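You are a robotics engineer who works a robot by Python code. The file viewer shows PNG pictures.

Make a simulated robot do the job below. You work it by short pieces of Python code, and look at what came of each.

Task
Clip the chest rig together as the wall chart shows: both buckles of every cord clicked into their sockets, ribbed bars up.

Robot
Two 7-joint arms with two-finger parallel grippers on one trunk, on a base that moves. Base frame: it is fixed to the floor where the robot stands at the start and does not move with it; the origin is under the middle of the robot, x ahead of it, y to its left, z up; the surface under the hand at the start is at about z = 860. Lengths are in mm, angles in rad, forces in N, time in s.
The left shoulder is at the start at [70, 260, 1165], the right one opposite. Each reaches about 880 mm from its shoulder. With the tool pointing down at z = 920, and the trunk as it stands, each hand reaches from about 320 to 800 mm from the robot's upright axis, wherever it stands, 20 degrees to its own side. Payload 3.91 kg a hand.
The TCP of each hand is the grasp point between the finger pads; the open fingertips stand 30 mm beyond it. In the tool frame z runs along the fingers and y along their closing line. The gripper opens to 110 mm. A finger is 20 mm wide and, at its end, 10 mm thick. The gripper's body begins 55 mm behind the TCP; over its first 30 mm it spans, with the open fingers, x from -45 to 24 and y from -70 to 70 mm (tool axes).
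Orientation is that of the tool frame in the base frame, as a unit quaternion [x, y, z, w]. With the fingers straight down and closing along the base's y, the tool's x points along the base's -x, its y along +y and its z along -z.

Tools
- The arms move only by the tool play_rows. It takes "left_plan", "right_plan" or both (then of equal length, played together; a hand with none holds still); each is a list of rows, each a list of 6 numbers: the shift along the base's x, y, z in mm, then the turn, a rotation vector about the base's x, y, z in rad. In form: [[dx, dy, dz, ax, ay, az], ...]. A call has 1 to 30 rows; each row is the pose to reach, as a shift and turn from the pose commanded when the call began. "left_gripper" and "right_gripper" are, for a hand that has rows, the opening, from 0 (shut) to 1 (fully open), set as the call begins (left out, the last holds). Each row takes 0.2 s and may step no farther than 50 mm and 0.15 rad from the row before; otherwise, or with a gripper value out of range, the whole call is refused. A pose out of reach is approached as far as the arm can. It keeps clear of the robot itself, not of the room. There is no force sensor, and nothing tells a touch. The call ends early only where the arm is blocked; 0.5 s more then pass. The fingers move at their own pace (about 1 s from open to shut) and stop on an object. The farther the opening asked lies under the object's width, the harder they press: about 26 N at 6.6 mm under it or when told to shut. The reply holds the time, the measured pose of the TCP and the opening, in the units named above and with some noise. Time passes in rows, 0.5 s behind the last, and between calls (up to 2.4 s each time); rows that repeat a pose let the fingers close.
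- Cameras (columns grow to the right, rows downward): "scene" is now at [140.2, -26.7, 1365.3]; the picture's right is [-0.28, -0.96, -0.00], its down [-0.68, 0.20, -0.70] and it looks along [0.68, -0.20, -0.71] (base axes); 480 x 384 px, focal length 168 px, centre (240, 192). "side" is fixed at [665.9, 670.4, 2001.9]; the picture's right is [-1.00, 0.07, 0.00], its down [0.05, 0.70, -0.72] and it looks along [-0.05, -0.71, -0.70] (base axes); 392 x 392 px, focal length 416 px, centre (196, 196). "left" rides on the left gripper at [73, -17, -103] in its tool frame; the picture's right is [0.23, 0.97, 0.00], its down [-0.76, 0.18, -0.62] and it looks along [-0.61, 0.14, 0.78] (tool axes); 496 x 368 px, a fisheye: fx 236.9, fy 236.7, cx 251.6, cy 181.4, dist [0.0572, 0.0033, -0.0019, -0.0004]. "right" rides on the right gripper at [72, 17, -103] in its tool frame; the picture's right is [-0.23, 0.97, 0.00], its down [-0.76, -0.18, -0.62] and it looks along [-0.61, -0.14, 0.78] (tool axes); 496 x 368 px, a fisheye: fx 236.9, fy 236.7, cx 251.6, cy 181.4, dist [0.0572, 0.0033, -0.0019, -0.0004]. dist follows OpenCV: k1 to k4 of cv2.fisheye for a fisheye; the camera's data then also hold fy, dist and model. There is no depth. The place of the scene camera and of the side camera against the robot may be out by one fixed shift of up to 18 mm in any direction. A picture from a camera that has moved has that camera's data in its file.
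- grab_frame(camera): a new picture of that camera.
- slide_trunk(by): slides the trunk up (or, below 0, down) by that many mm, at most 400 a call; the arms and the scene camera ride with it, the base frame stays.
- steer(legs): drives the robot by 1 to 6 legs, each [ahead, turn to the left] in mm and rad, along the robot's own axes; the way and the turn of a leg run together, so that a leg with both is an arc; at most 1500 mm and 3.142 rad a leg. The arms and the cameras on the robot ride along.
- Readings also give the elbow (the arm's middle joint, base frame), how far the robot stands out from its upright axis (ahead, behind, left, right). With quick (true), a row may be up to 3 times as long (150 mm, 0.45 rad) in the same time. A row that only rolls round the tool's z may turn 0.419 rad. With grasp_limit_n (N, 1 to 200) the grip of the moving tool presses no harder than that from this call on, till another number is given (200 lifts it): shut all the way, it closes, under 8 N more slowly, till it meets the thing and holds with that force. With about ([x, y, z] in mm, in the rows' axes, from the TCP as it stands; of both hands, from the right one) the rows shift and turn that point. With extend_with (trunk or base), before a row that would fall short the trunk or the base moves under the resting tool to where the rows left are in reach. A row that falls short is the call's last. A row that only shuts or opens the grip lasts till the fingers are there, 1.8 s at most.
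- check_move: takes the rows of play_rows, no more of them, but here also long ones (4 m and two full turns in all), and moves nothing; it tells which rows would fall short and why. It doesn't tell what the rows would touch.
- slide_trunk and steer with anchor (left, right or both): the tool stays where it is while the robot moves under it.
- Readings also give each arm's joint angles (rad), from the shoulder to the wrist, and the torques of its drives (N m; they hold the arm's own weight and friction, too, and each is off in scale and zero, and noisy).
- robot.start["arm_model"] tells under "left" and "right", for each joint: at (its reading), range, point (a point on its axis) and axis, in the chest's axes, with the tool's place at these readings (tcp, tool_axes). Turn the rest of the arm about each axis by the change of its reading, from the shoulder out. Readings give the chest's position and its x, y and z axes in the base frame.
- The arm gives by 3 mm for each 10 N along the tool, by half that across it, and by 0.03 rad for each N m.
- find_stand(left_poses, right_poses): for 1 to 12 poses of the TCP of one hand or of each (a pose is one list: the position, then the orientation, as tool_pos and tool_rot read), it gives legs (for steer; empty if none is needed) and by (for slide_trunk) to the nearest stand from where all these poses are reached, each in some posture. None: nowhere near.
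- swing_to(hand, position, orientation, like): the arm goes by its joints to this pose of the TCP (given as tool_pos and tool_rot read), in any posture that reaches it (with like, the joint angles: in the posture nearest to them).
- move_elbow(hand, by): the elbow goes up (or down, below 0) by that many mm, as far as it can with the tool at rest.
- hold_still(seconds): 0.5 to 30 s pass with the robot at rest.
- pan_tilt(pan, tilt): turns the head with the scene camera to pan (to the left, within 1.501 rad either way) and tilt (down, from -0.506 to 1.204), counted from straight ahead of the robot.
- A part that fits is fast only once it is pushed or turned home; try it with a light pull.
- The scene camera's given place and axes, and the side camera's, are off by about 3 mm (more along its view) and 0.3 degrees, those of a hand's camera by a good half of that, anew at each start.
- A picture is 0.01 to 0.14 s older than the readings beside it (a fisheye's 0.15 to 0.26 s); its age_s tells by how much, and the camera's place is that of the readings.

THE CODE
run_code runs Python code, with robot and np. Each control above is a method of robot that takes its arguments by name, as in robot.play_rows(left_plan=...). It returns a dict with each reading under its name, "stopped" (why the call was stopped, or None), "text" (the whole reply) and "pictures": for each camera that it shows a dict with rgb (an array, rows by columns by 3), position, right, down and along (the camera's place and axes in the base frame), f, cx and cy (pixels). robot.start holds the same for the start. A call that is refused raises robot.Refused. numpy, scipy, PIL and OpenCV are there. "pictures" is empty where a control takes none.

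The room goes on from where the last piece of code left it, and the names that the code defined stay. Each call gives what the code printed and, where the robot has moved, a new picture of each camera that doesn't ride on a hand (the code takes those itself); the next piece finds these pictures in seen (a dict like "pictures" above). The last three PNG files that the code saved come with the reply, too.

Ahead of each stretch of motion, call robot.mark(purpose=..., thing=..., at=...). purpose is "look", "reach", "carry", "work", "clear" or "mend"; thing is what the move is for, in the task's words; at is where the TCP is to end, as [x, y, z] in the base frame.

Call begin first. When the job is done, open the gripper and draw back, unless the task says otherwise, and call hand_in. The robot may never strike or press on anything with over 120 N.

Request:
begin()

```text
The code runs in /workdir/runs/start0.
clock: 0.0
left_tool_pos: [572.6, 98.7, 1107.3]
left_tool_rot: [0.0, 1.0, 0.0, -0.001]
left_grip_width: 110.2
left_joint angles: [2.147, 0.098, -1.939, 1.286, -1.459, 0.634, 2.686]
left_joint torques: [19.03, 3.78, 7.1, -6.31, -0.26, 0.13, -0.36]
left_elbow: [394.4, 268.8, 1359.9]
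right_tool_pos: [438.2, -353.5, 1049.9]
right_tool_rot: [0.0, 1.0, 0.0, 0.0]
right_grip_width: 110.0
right_joint angles: [2.257, 0.883, -2.004, 2.105, -1.459, 0.419, 2.723]
right_joint torques: [15.1, -7.71, 7.94, -2.61, -0.16, -0.16, -0.2]
right_elbow: [280.1, -534.9, 1321.7]
trunk travel left (down, up): [-675.0, 265.0]
robot x, y, heading: [0.6, -0.3, 0.004]
stands out: [626.0, 284.0, 345.0, 611.0]
chest position: [0.8, 0.4, 1165.7]
chest axes: [[1.0, 0.0, -0.0002], [0.0, 1.0, 0.0002], [0.0002, -0.0002, 1.0]]
head pan, tilt: [-0.286, 0.789]
at 0 s; pictures: scene, side
```

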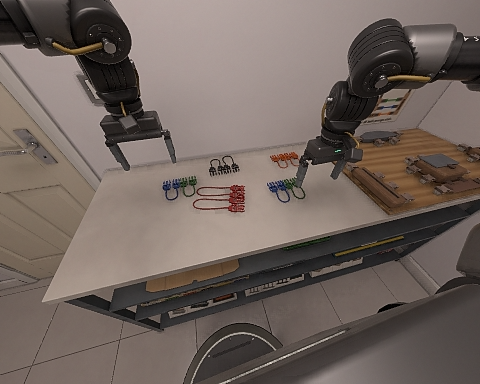

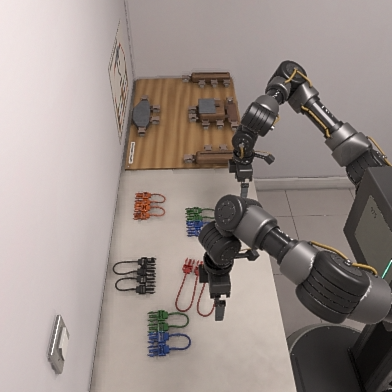

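```python
from PIL import Image
import cv2
print(robot.start.keys())
def save(p,name,s=3,box=None):
    a=p['rgb'] if isinstance(p,dict) else p
    im=Image.fromarray(np.asarray(a).astype(np.uint8))
    if box: im=im.crop(box)
    im=im.resize((int(im.width*s),int(im.height*s)),Image.LANCZOS); im.save(name)
P={}
for c in ['scene','side','left','right']:
    r=robot.grab_frame(camera=c); P[c]=r['pictures'][c]
    print(c,{k:v for k,v in P[c].items() if k!='rgb'})
print(r.keys())
print(r['text'])
save(P['scene'],'a.png',3);save(P['left'],'b.png',2.5);save(P['right'],'c.png',2.5)
print(robot.start['arm_model'])
```

```text
dict_keys(['stopped', 'text', 'clock', 'left_tool_pos', 'left_tool_rot', 'left_grip_width', 'left_joint angles', 'left_joint torques', 'left_elbow', 'right_tool_pos', 'right_tool_rot', 'right_grip_width', 'right_joint angles', 'right_joint torques', 'right_elbow', 'trunk travel left (down, up)', 'robot x, y, heading', 'stands out', 'chest position', 'chest axes', 'head pan, tilt', 'pictures', 'arm_model'])
scene {'position': array([ 140.2,  -26.7, 1365.3]), 'right': array([-2.820e-01, -9.594e-01, -1.000e-04]), 'down': array([-0.6813,  0.2003, -0.7041]), 'along': array([ 0.6756, -0.1985, -0.7101]), 'f': 168.2, 'cx': 240.0, 'cy': 192.0, 'age_s': 0.094}
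side {'position': array([ 665.9,  670.4, 2001.9]), 'right': array([-0.9975,  0.0714,  0.    ]), 'down': array([ 0.0498,  0.6961, -0.7162]), 'along': array([-0.0511, -0.7144, -0.6979]), 'f': 415.7, 'cx': 196.0, 'cy': 196.0, 'age_s': 0.094}
left {'position': array([ 499.5,   82.4, 1210.6]), 'right': array([-2.280e-01,  9.736e-01,  7.000e-04]), 'down': array([0.7621, 0.178 , 0.6225]), 'along': array([ 0.606 ,  0.1425, -0.7827]), 'f': 236.9, 'cx': 251.6, 'cy': 181.4, 'fy': 236.7, 'dist': array([ 0.0572,  0.0033, -0.0019, -0.0004]), 'model': 'fisheye', 'age_s': 0.184}
right {'position': array([ 364.4, -337.8, 1152.4]), 'right': array([2.264e-01, 9.740e-01, 5.000e-04]), 'down': array([ 0.7618, -0.1775,  0.623 ]), 'along': array([ 0.6069, -0.1407, -0.7823]), 'f': 236.9, 'cx': 251.6, 'cy': 181.4, 'fy': 236.7, 'dist': array([ 0.0572,  0.0033, -0.0019, -0.0004]), 'model': 'fisheye', 'age_s': 0.222}
dict_keys(['stopped', 'text', 'taken', 'pictures'])
taken
{'left': {'at': [2.14658, 0.09791, -1.93836, 1.28613, -1.45997, 0.63268, 2.68641], 'range': [[-1.15192, 2.96706], [-0.40143, 2.56563], [-2.56563, 2.56563], [0.03491, 2.51327], [-1.46608, 1.46608], [-2.00713, 2.00713], [-3.00197, 3.00197]], 'point': [[69.8, 188.0, 0.1], [69.8, 260.3, 0.0], [164.5, 271.4, 61.6], [394.1, 268.6, 197.3], [531.6, 79.1, 195.0], [572.7, 99.2, 132.4], [572.7, 99.2, 77.4]], 'axis': [[0.0, -1.0, 0.0002], [-0.5446, 0.0001, 0.8387], [-0.8347, -0.0979, -0.542], [0.4788, 0.3575, -0.8019], [-0.7246, -0.3547, -0.5908], [-0.4396, 0.8982, -0.0001], [0.0006, 0.0004, 1.0]], 'slides': [False, False, False, False, False, False, False], 'tcp': [572.6, 99.1, -57.6], 'tool_axes': [[-1.0, 0.0, 0.0006], [0.0, 1.0, -0.0004], [-0.0006, -0.0004, -1.0]]}, 'right': {'at': [2.25654, 0.88366, -2.00381, 2.10522, -1.45997, 0.41888,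 2.72254], 'range': [[-1.15192, 2.96706], [-0.40143, 2.56563], [-2.56563, 2.56563], [0.03491, 2.51327], [-1.46608, 1.46608], [-2.00713, 2.00713], [-3.00197, 3.00197]], 'point': [[69.8, -187.6, 0.1], [69.8, -260.0, 0.1], [125.5, -347.7, 45.7], [280.6, -534.6, 155.9], [410.0, -339.8, 144.9], [438.8, -352.7, 74.1], [438.8, -352.7, 19.1]], 'axis': [[0.0, -1.0, 0.0002], [0.6334, -0.0001, -0.7739], [0.4909, -0.773, 0.4019], [-0.3239, 0.2663, 0.9078], [0.8344, -0.3719, 0.4068], [0.4074, 0.9132, -0.0007], [-0.0002, -0.0006, -1.0]], 'slides': [False, False, False, False, False, False, False], 'tcp': [438.8, -352.8, -115.9], 'tool_axes': [[-1.0, 0.0005, 0.0002], [0.0005, 1.0, -0.0006], [-0.0002, -0.0006, -1.0]]}}
at 0 s; pictures: a.png, b.png, c.png
```

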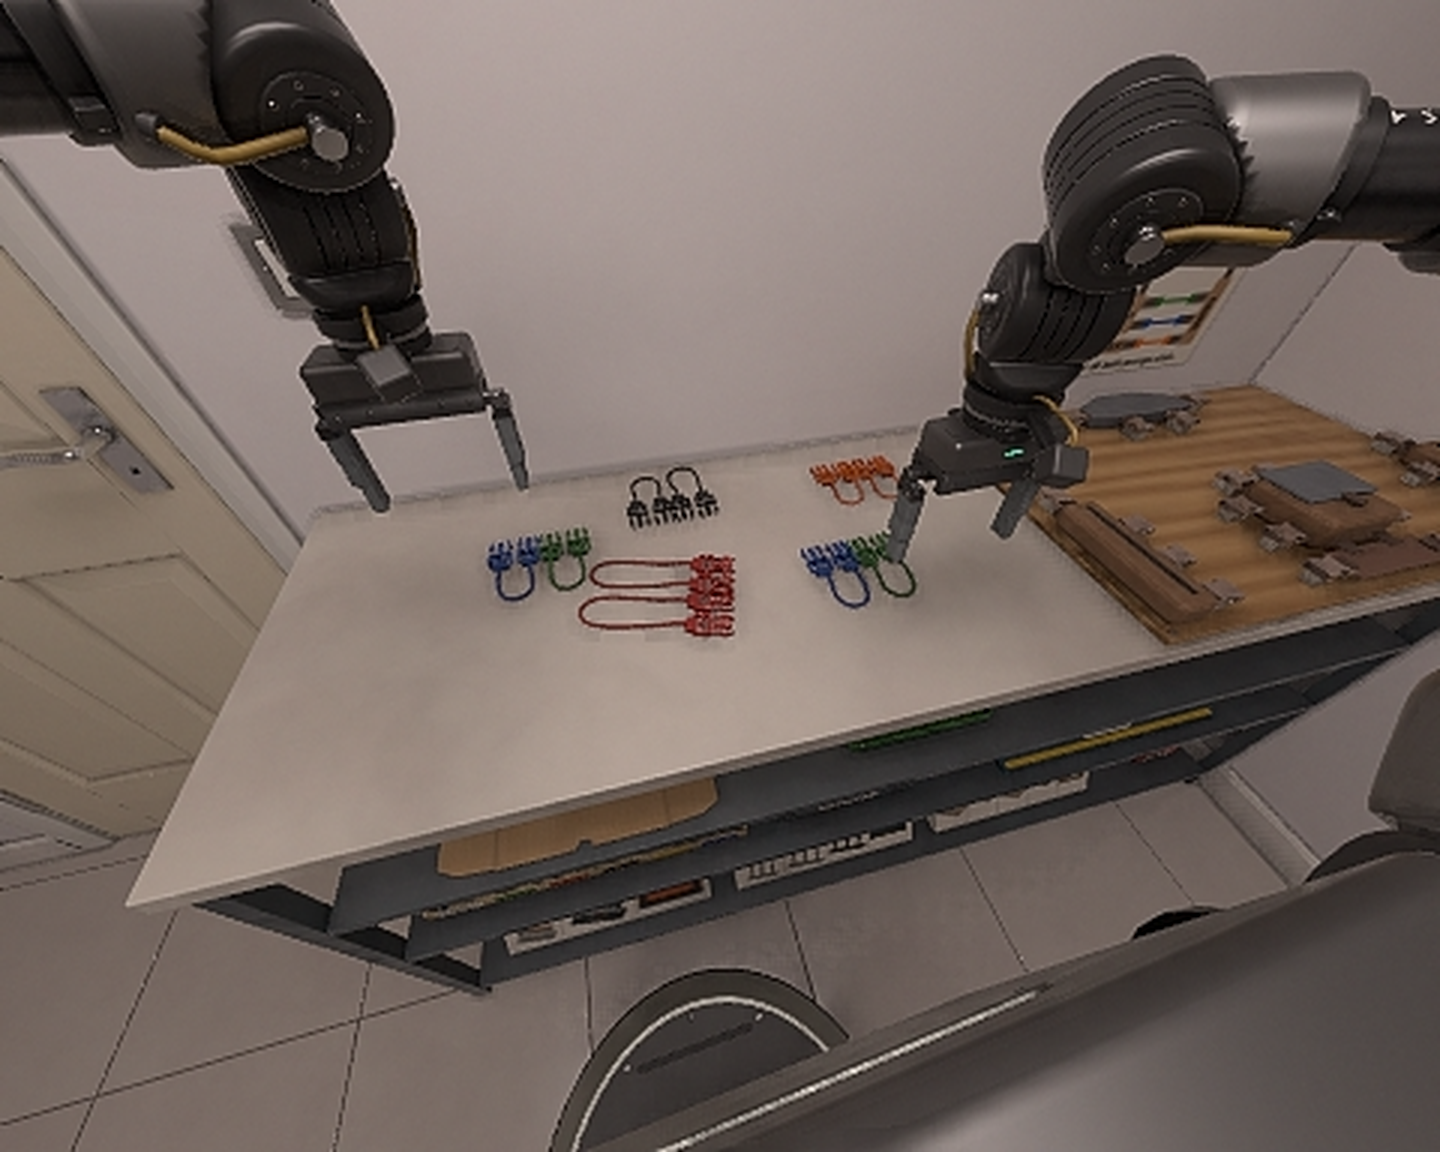

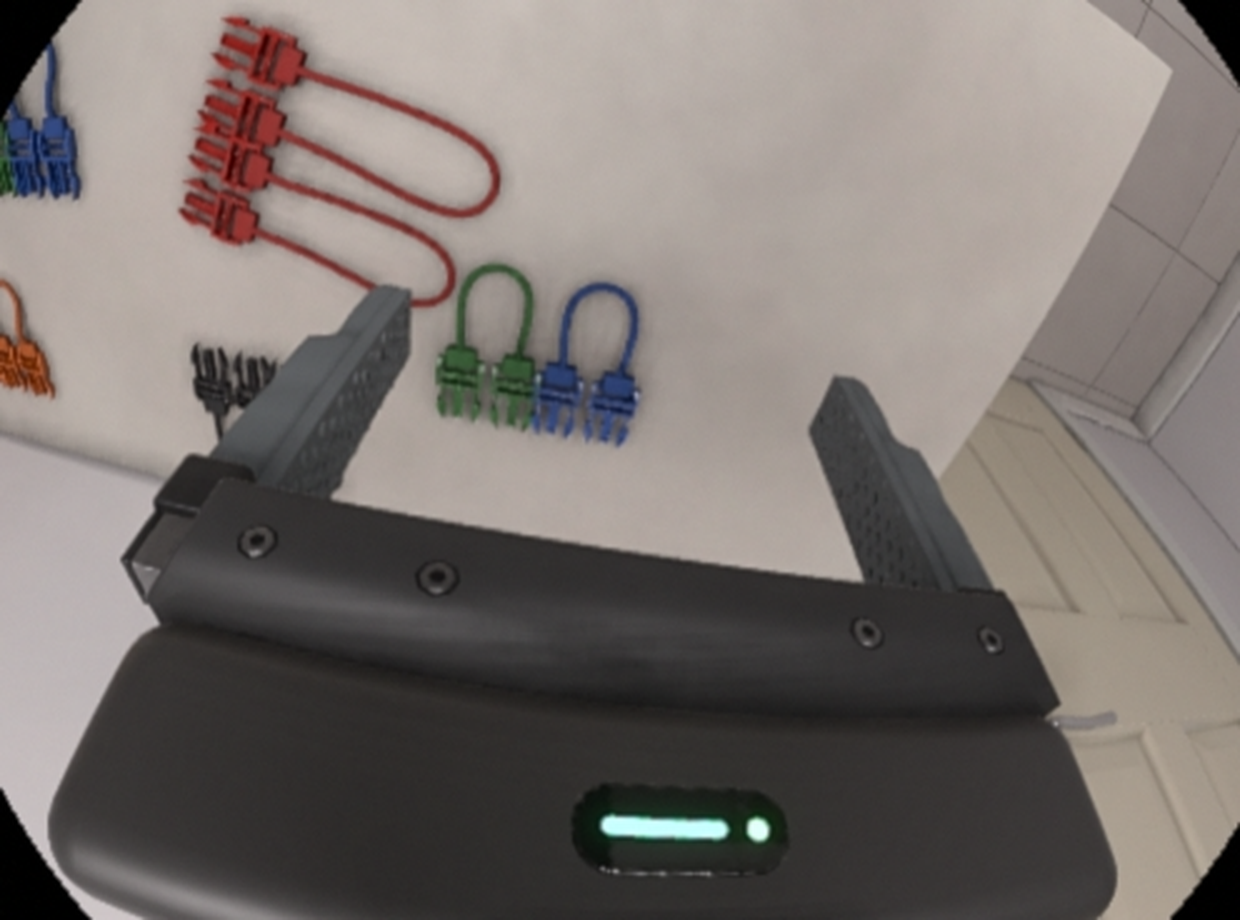

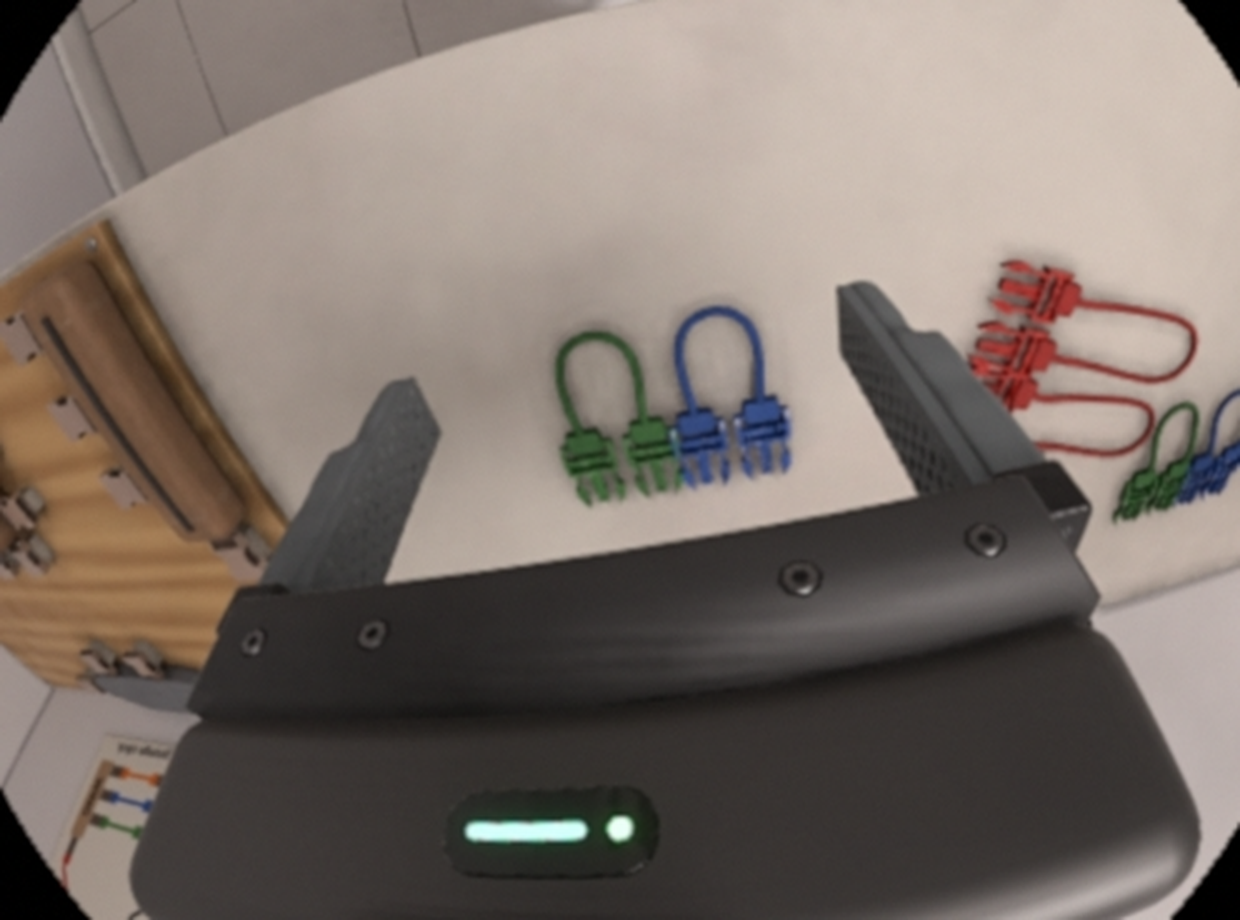

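```python
def proj(p,X):
    X=np.asarray(X,float); d=X-p['position']
    x=d@p['right'];y=d@p['down'];z=d@p['along']
    if p.get('model')=='fisheye':
        r=np.hypot(x,y)+1e-9; th=np.arctan2(r,z);k=p['dist']
        td=th*(1+k[0]*th**2+k[1]*th**4+k[2]*th**6+k[3]*th**8)
        return np.stack([p['cx']+p['f']*td*x/r,p['cy']+p['fy']*td*y/r],-1)
    z=np.where(z>1e-3,z,1e-3)
    return np.stack([p['cx']+p['f']*x/z,p['cy']+p['f']*y/z],-1)
def ray(p,uv):
    uv=np.asarray(uv,float)
    if p.get('model')=='fisheye':
        a=(uv[...,0]-p['cx'])/p['f'];b=(uv[...,1]-p['cy'])/p['fy'];td=np.hypot(a,b)+1e-12;th=td.copy();k=p['dist']
        for _ in range(12): th=td/(1+k[0]*th**2+k[1]*th**4+k[2]*th**6+k[3]*th**8)
        x=np.sin(th)*a/td;y=np.sin(th)*b/td;z=np.cos(th)
    else:
        x=(uv[...,0]-p['cx'])/p['f'];y=(uv[...,1]-p['cy'])/p['f'];z=np.ones_like(x)
    d=x[...,None]*p['right']+y[...,None]*p['down']+z[...,None]*p['along']
    return d/np.linalg.norm(d,axis=-1,keepdims=True)
def onz(p,uv,z):
    d=ray(p,uv); t=(z-p['position'][2])/d[...,2]
    return p['position']+t[...,None]*d
def multi(cam,n=6):
    ps=[robot.grab_frame(camera=cam)['pictures'][cam] for _ in range(n)]
    p=dict(ps[-1]); p['rgb']=np.mean([q['rgb'].astype(np.float32) for q in ps],0)
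    for k in ['position','right','down','along']: p[k]=np.mean([q[k] for q in ps],0)
    return p
def samp(p,X):
    uv=proj(p,X).astype(np.float32)
    return np.clip(cv2.remap(p['rgb'].astype(np.float32),uv[...,0],uv[...,1],cv2.INTER_CUBIC),0,255).astype(np.uint8)
def top(p,x0,x1,y0,y1,z,s=2,grid=50,name=None):
    # picture up = +x, picture right = -y
    xs=np.arange(x1,x0,-1/s); ys=np.arange(y1,y0,-1/s)
    X=np.stack([np.repeat(xs[:,None],len(ys),1),np.repeat(ys[None],len(xs),0),np.full((len(xs),len(ys)),z)],-1)
    im=np.ascontiguousarray(samp(p,X))
    if grid:
        for x in np.arange(np.ceil(x0/grid)*grid,x1,grid):
            v=int(round((x1-x)*s)); cv2.line(im,(0,v),(12,v),(255,255,0),1); cv2.putText(im,str(int(x)),(14,v+4),0,0.4,(255,255,0),1)
            for y in np.arange(np.ceil(y0/grid)*grid,y1,grid):
                cv2.circle(im,(int(round((y1-y)*s)),v),1,(0,255,255),-1)
        for y in np.arange(np.ceil(y0/grid)*grid,y1,grid):
            u=int(round((y1-y)*s)); cv2.line(im,(u,0),(u,12),(255,255,0),1); cv2.putText(im,str(int(y)),(u-14,24),0,0.4,(255,255,0),1)
    if name: Image.fromarray(im).save(name)
    return im
S=multi('side',10); C=multi('scene',10)
top(S,300,950,-1400,300,860,1,100,'a.png'); top(C,300,950,-1400,300,860,1,100,'b.png')
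save(S,'c.png',7,(100,20,260,190))
```

```text
at 0 s; pictures: a.png, b.png, c.png
```

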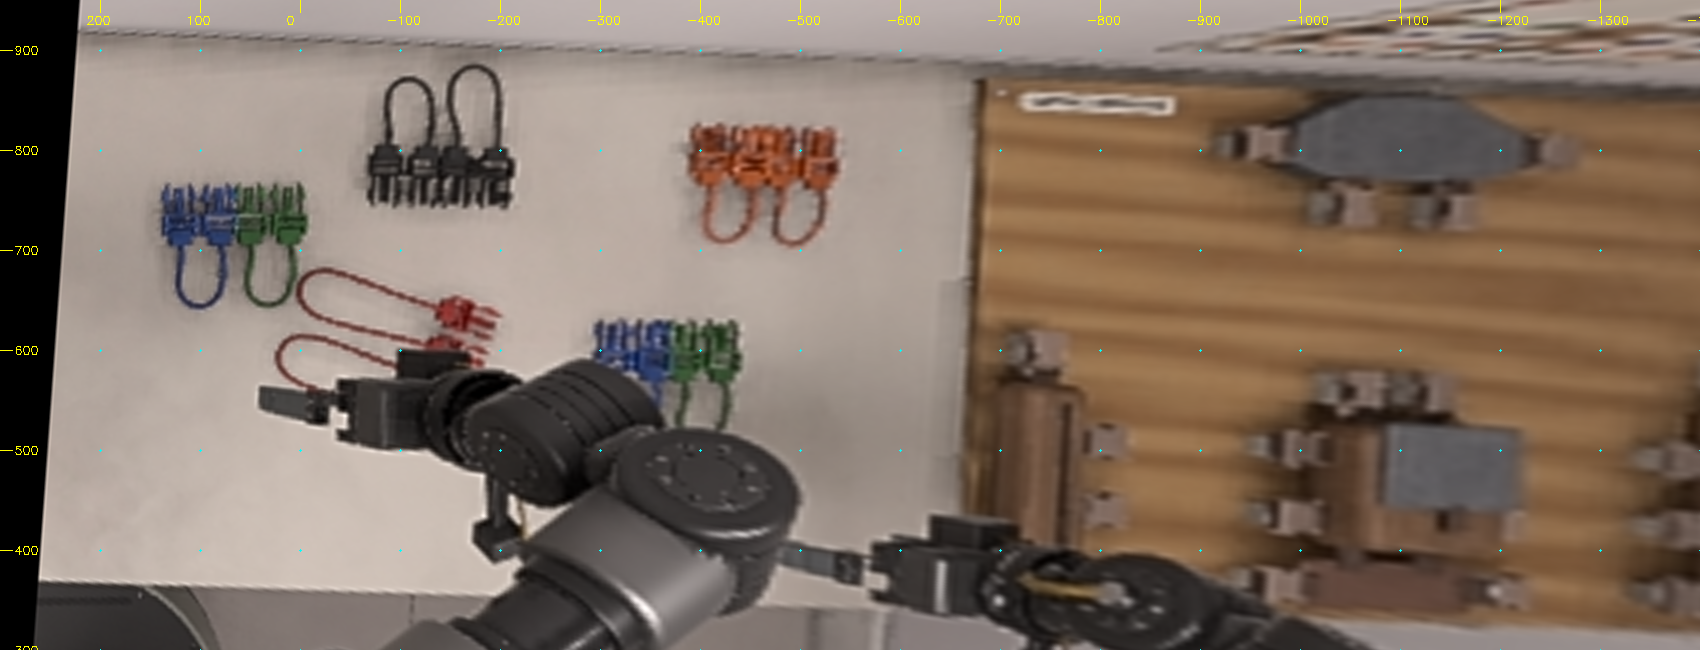

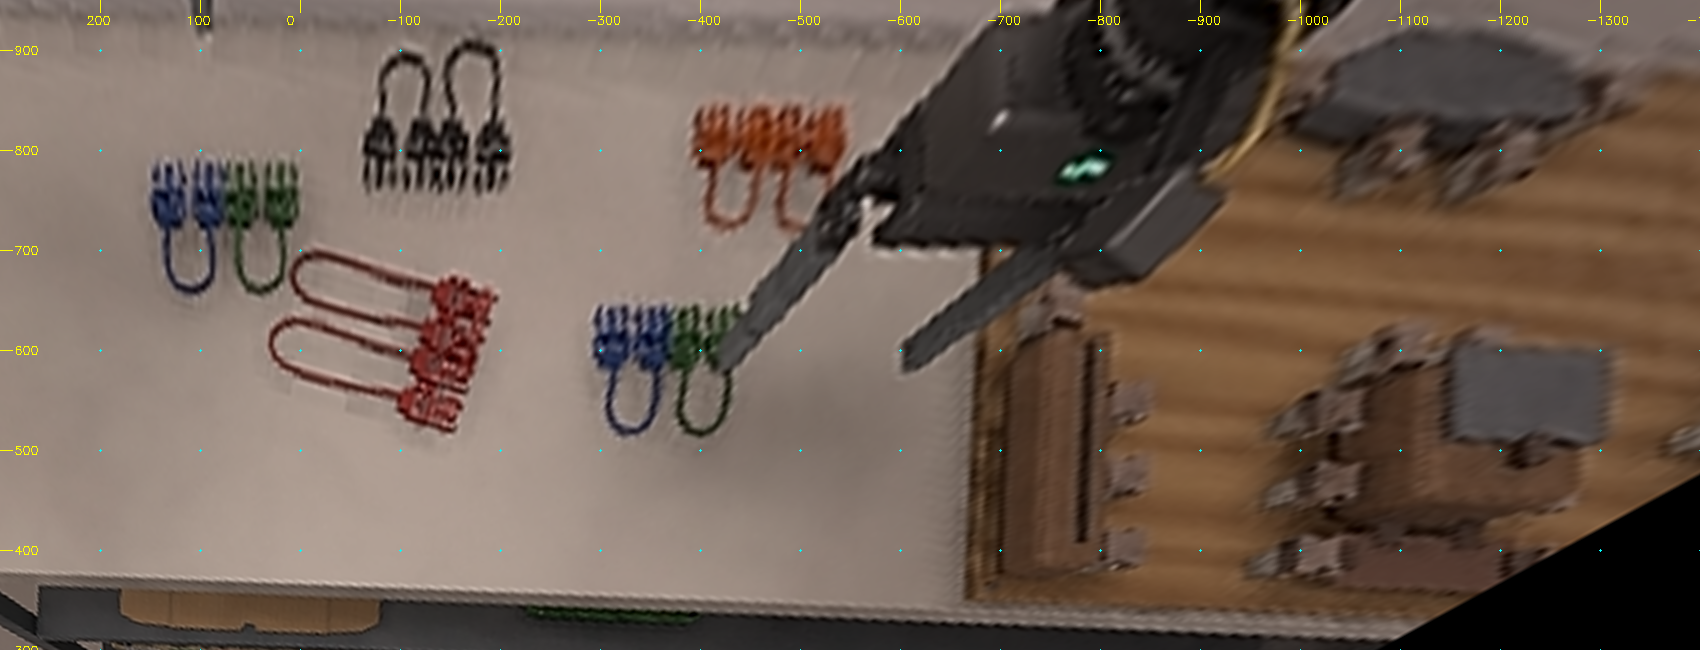

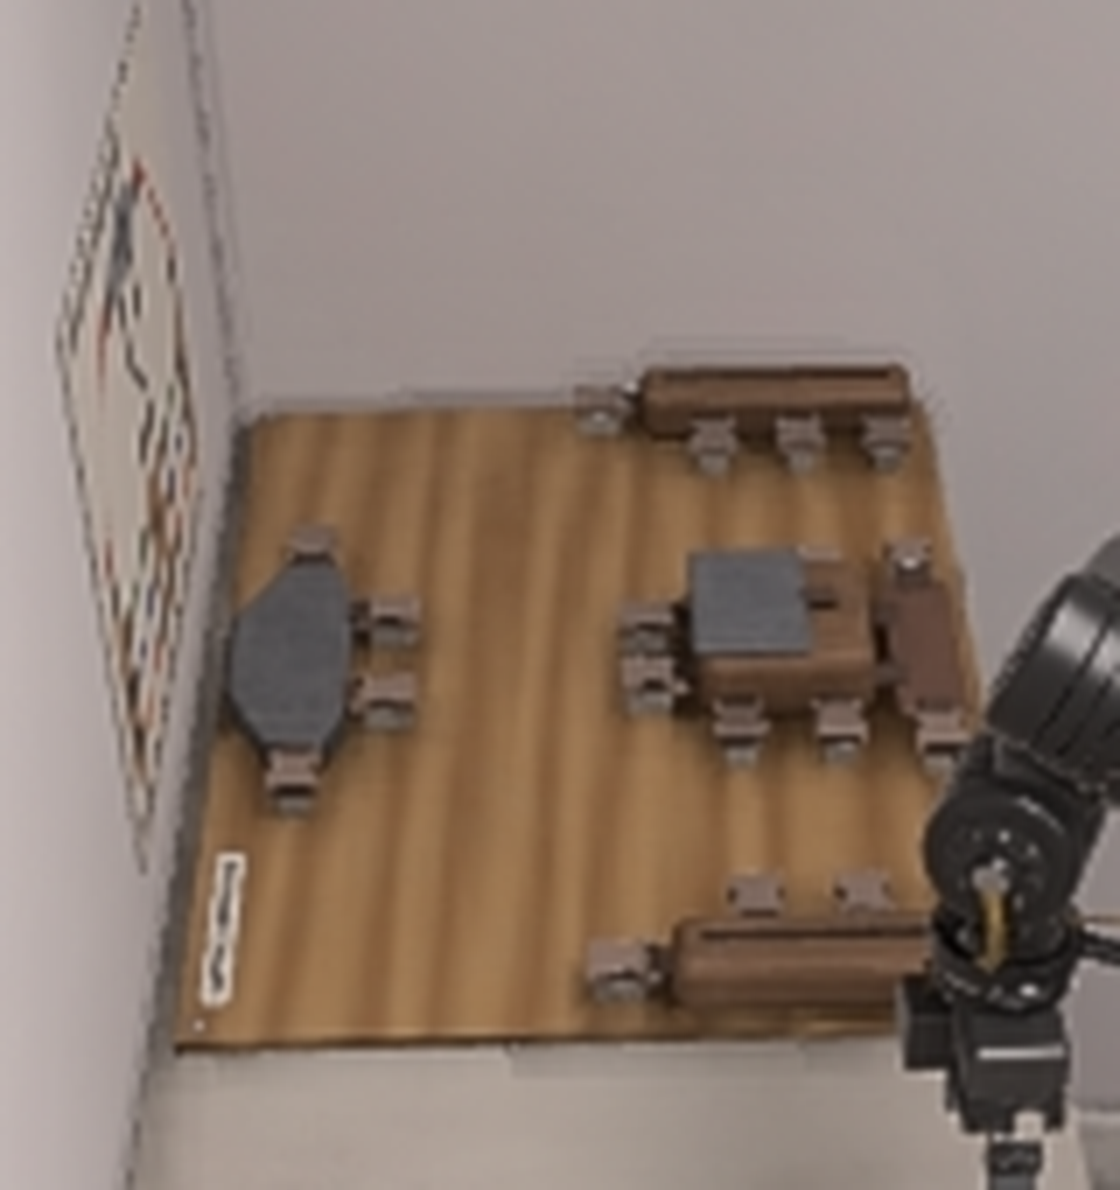

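```python
R=multi('right',10); L=multi('left',10)
def wall(p,y0,y1,z0,z1,s=1.0,xo=912):
    ys=np.arange(y1,y0,-1/s); zs=np.arange(z1,z0,-1/s)
    Y,Z=np.meshgrid(ys,zs)
    return samp(p,np.stack([xo+0.033*Y,Y,Z],-1))
im=np.vstack([np.hstack([wall(S,-1550,-750,880,1450),wall(C,-1550,-750,880,1450)]),np.hstack([wall(R,-1550,-750,880,1450),wall(L,-1550,-750,880,1450)])])
Image.fromarray(im).save('a.png')
top(S,280,950,-1700,-600,890,1.5,50,'b.png')
top(R,440,700,-520,-240,865,5,20,'c.png')
```

```text
at 0 s; pictures: a.png, b.png, c.png
```

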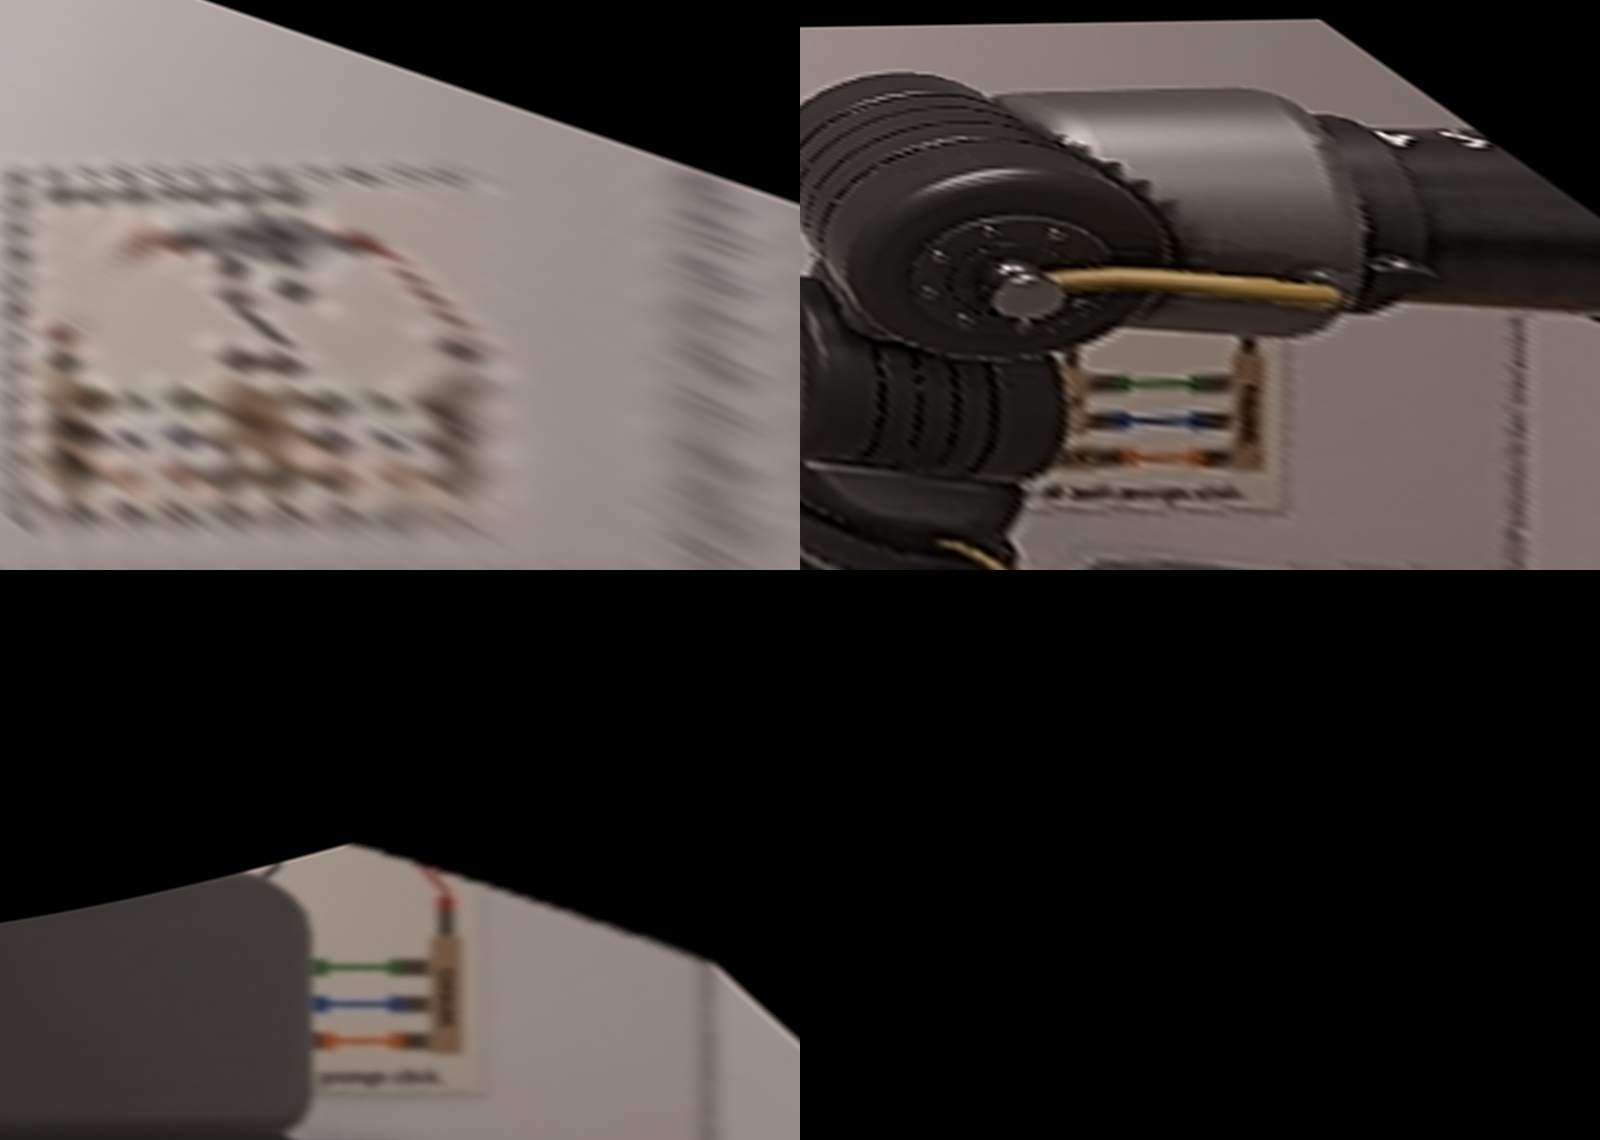

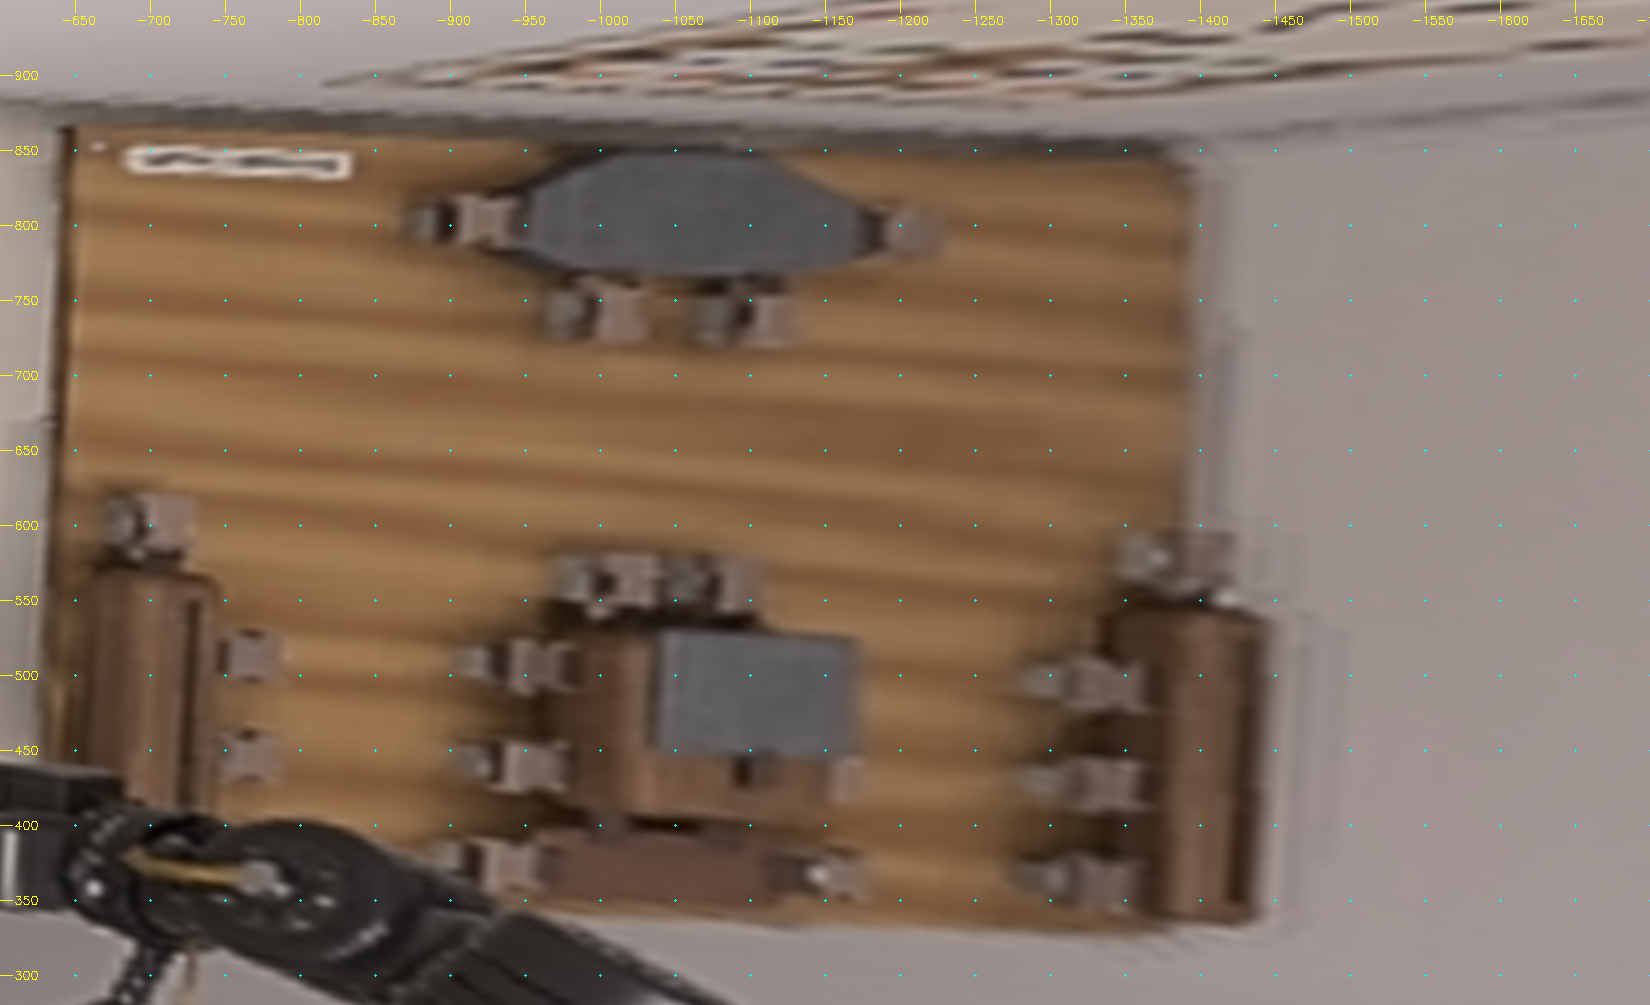

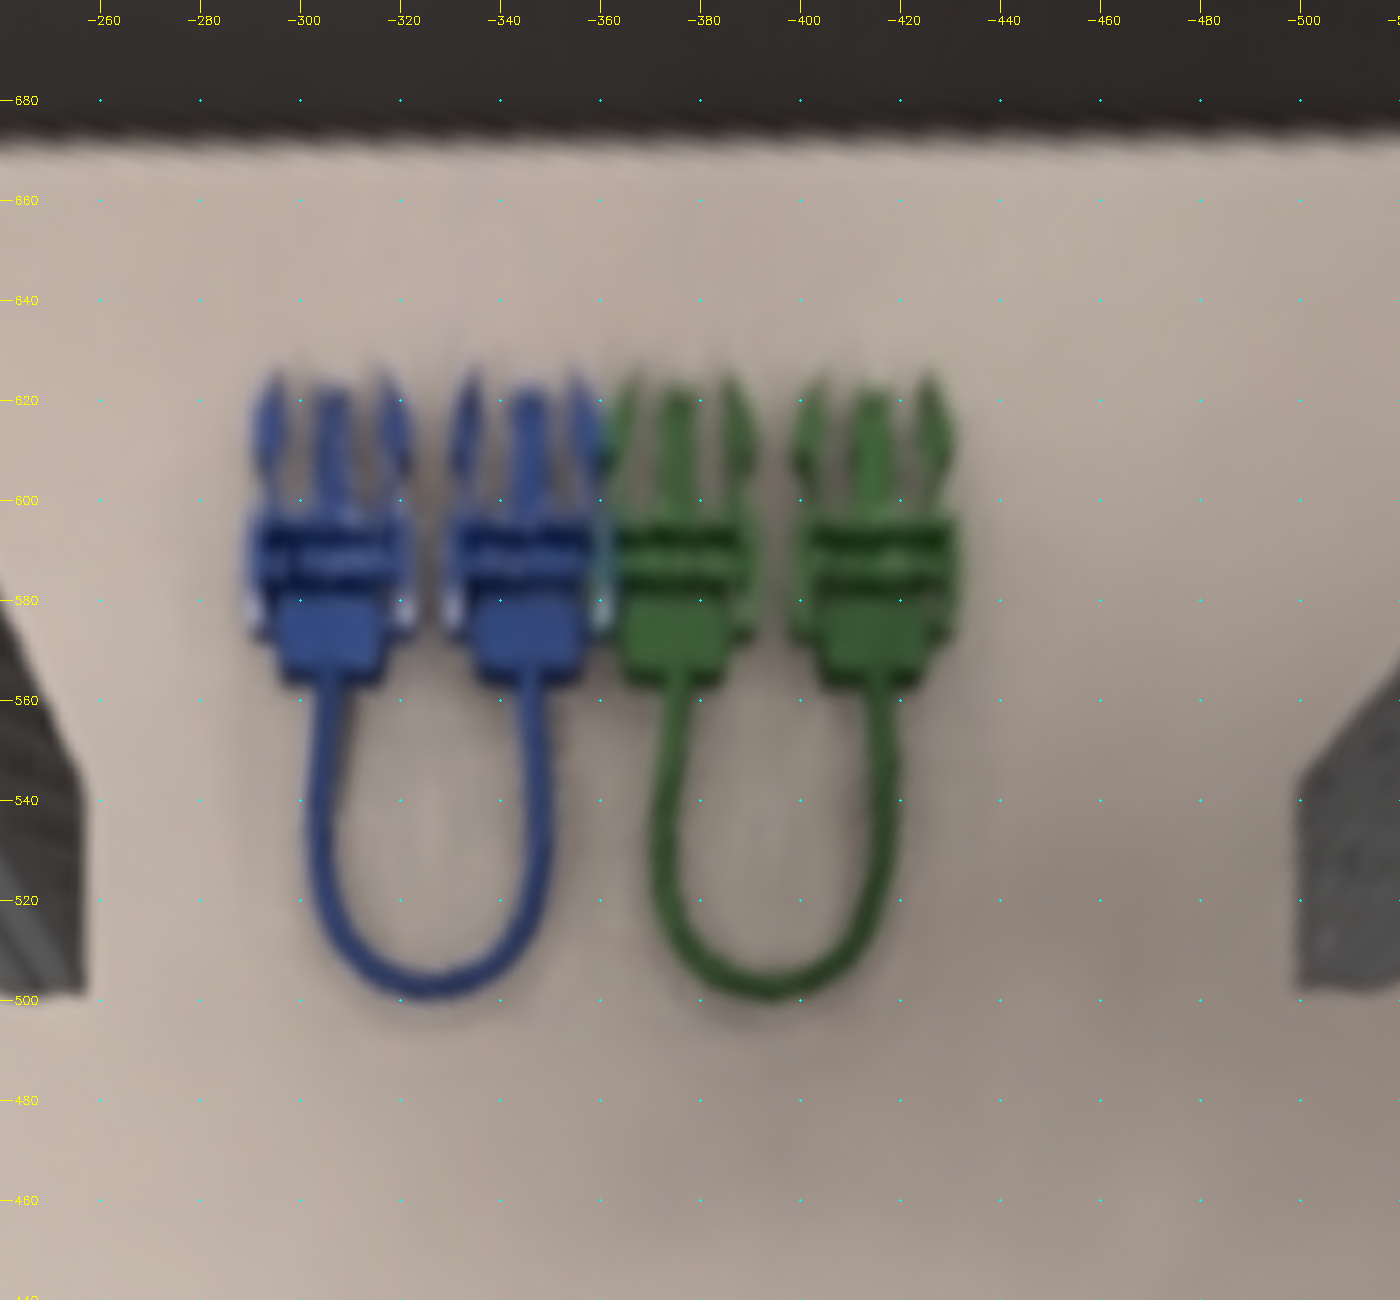

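```python
top(L,600,800,-60,180,865,6,20,'a.png')
top(L,480,720,-240,60,865,5,20,'b.png')
top(S,680,920,-580,-40,865,3,20,'c.png')
```

```text
at 0 s; pictures: a.png, b.png, c.png
```

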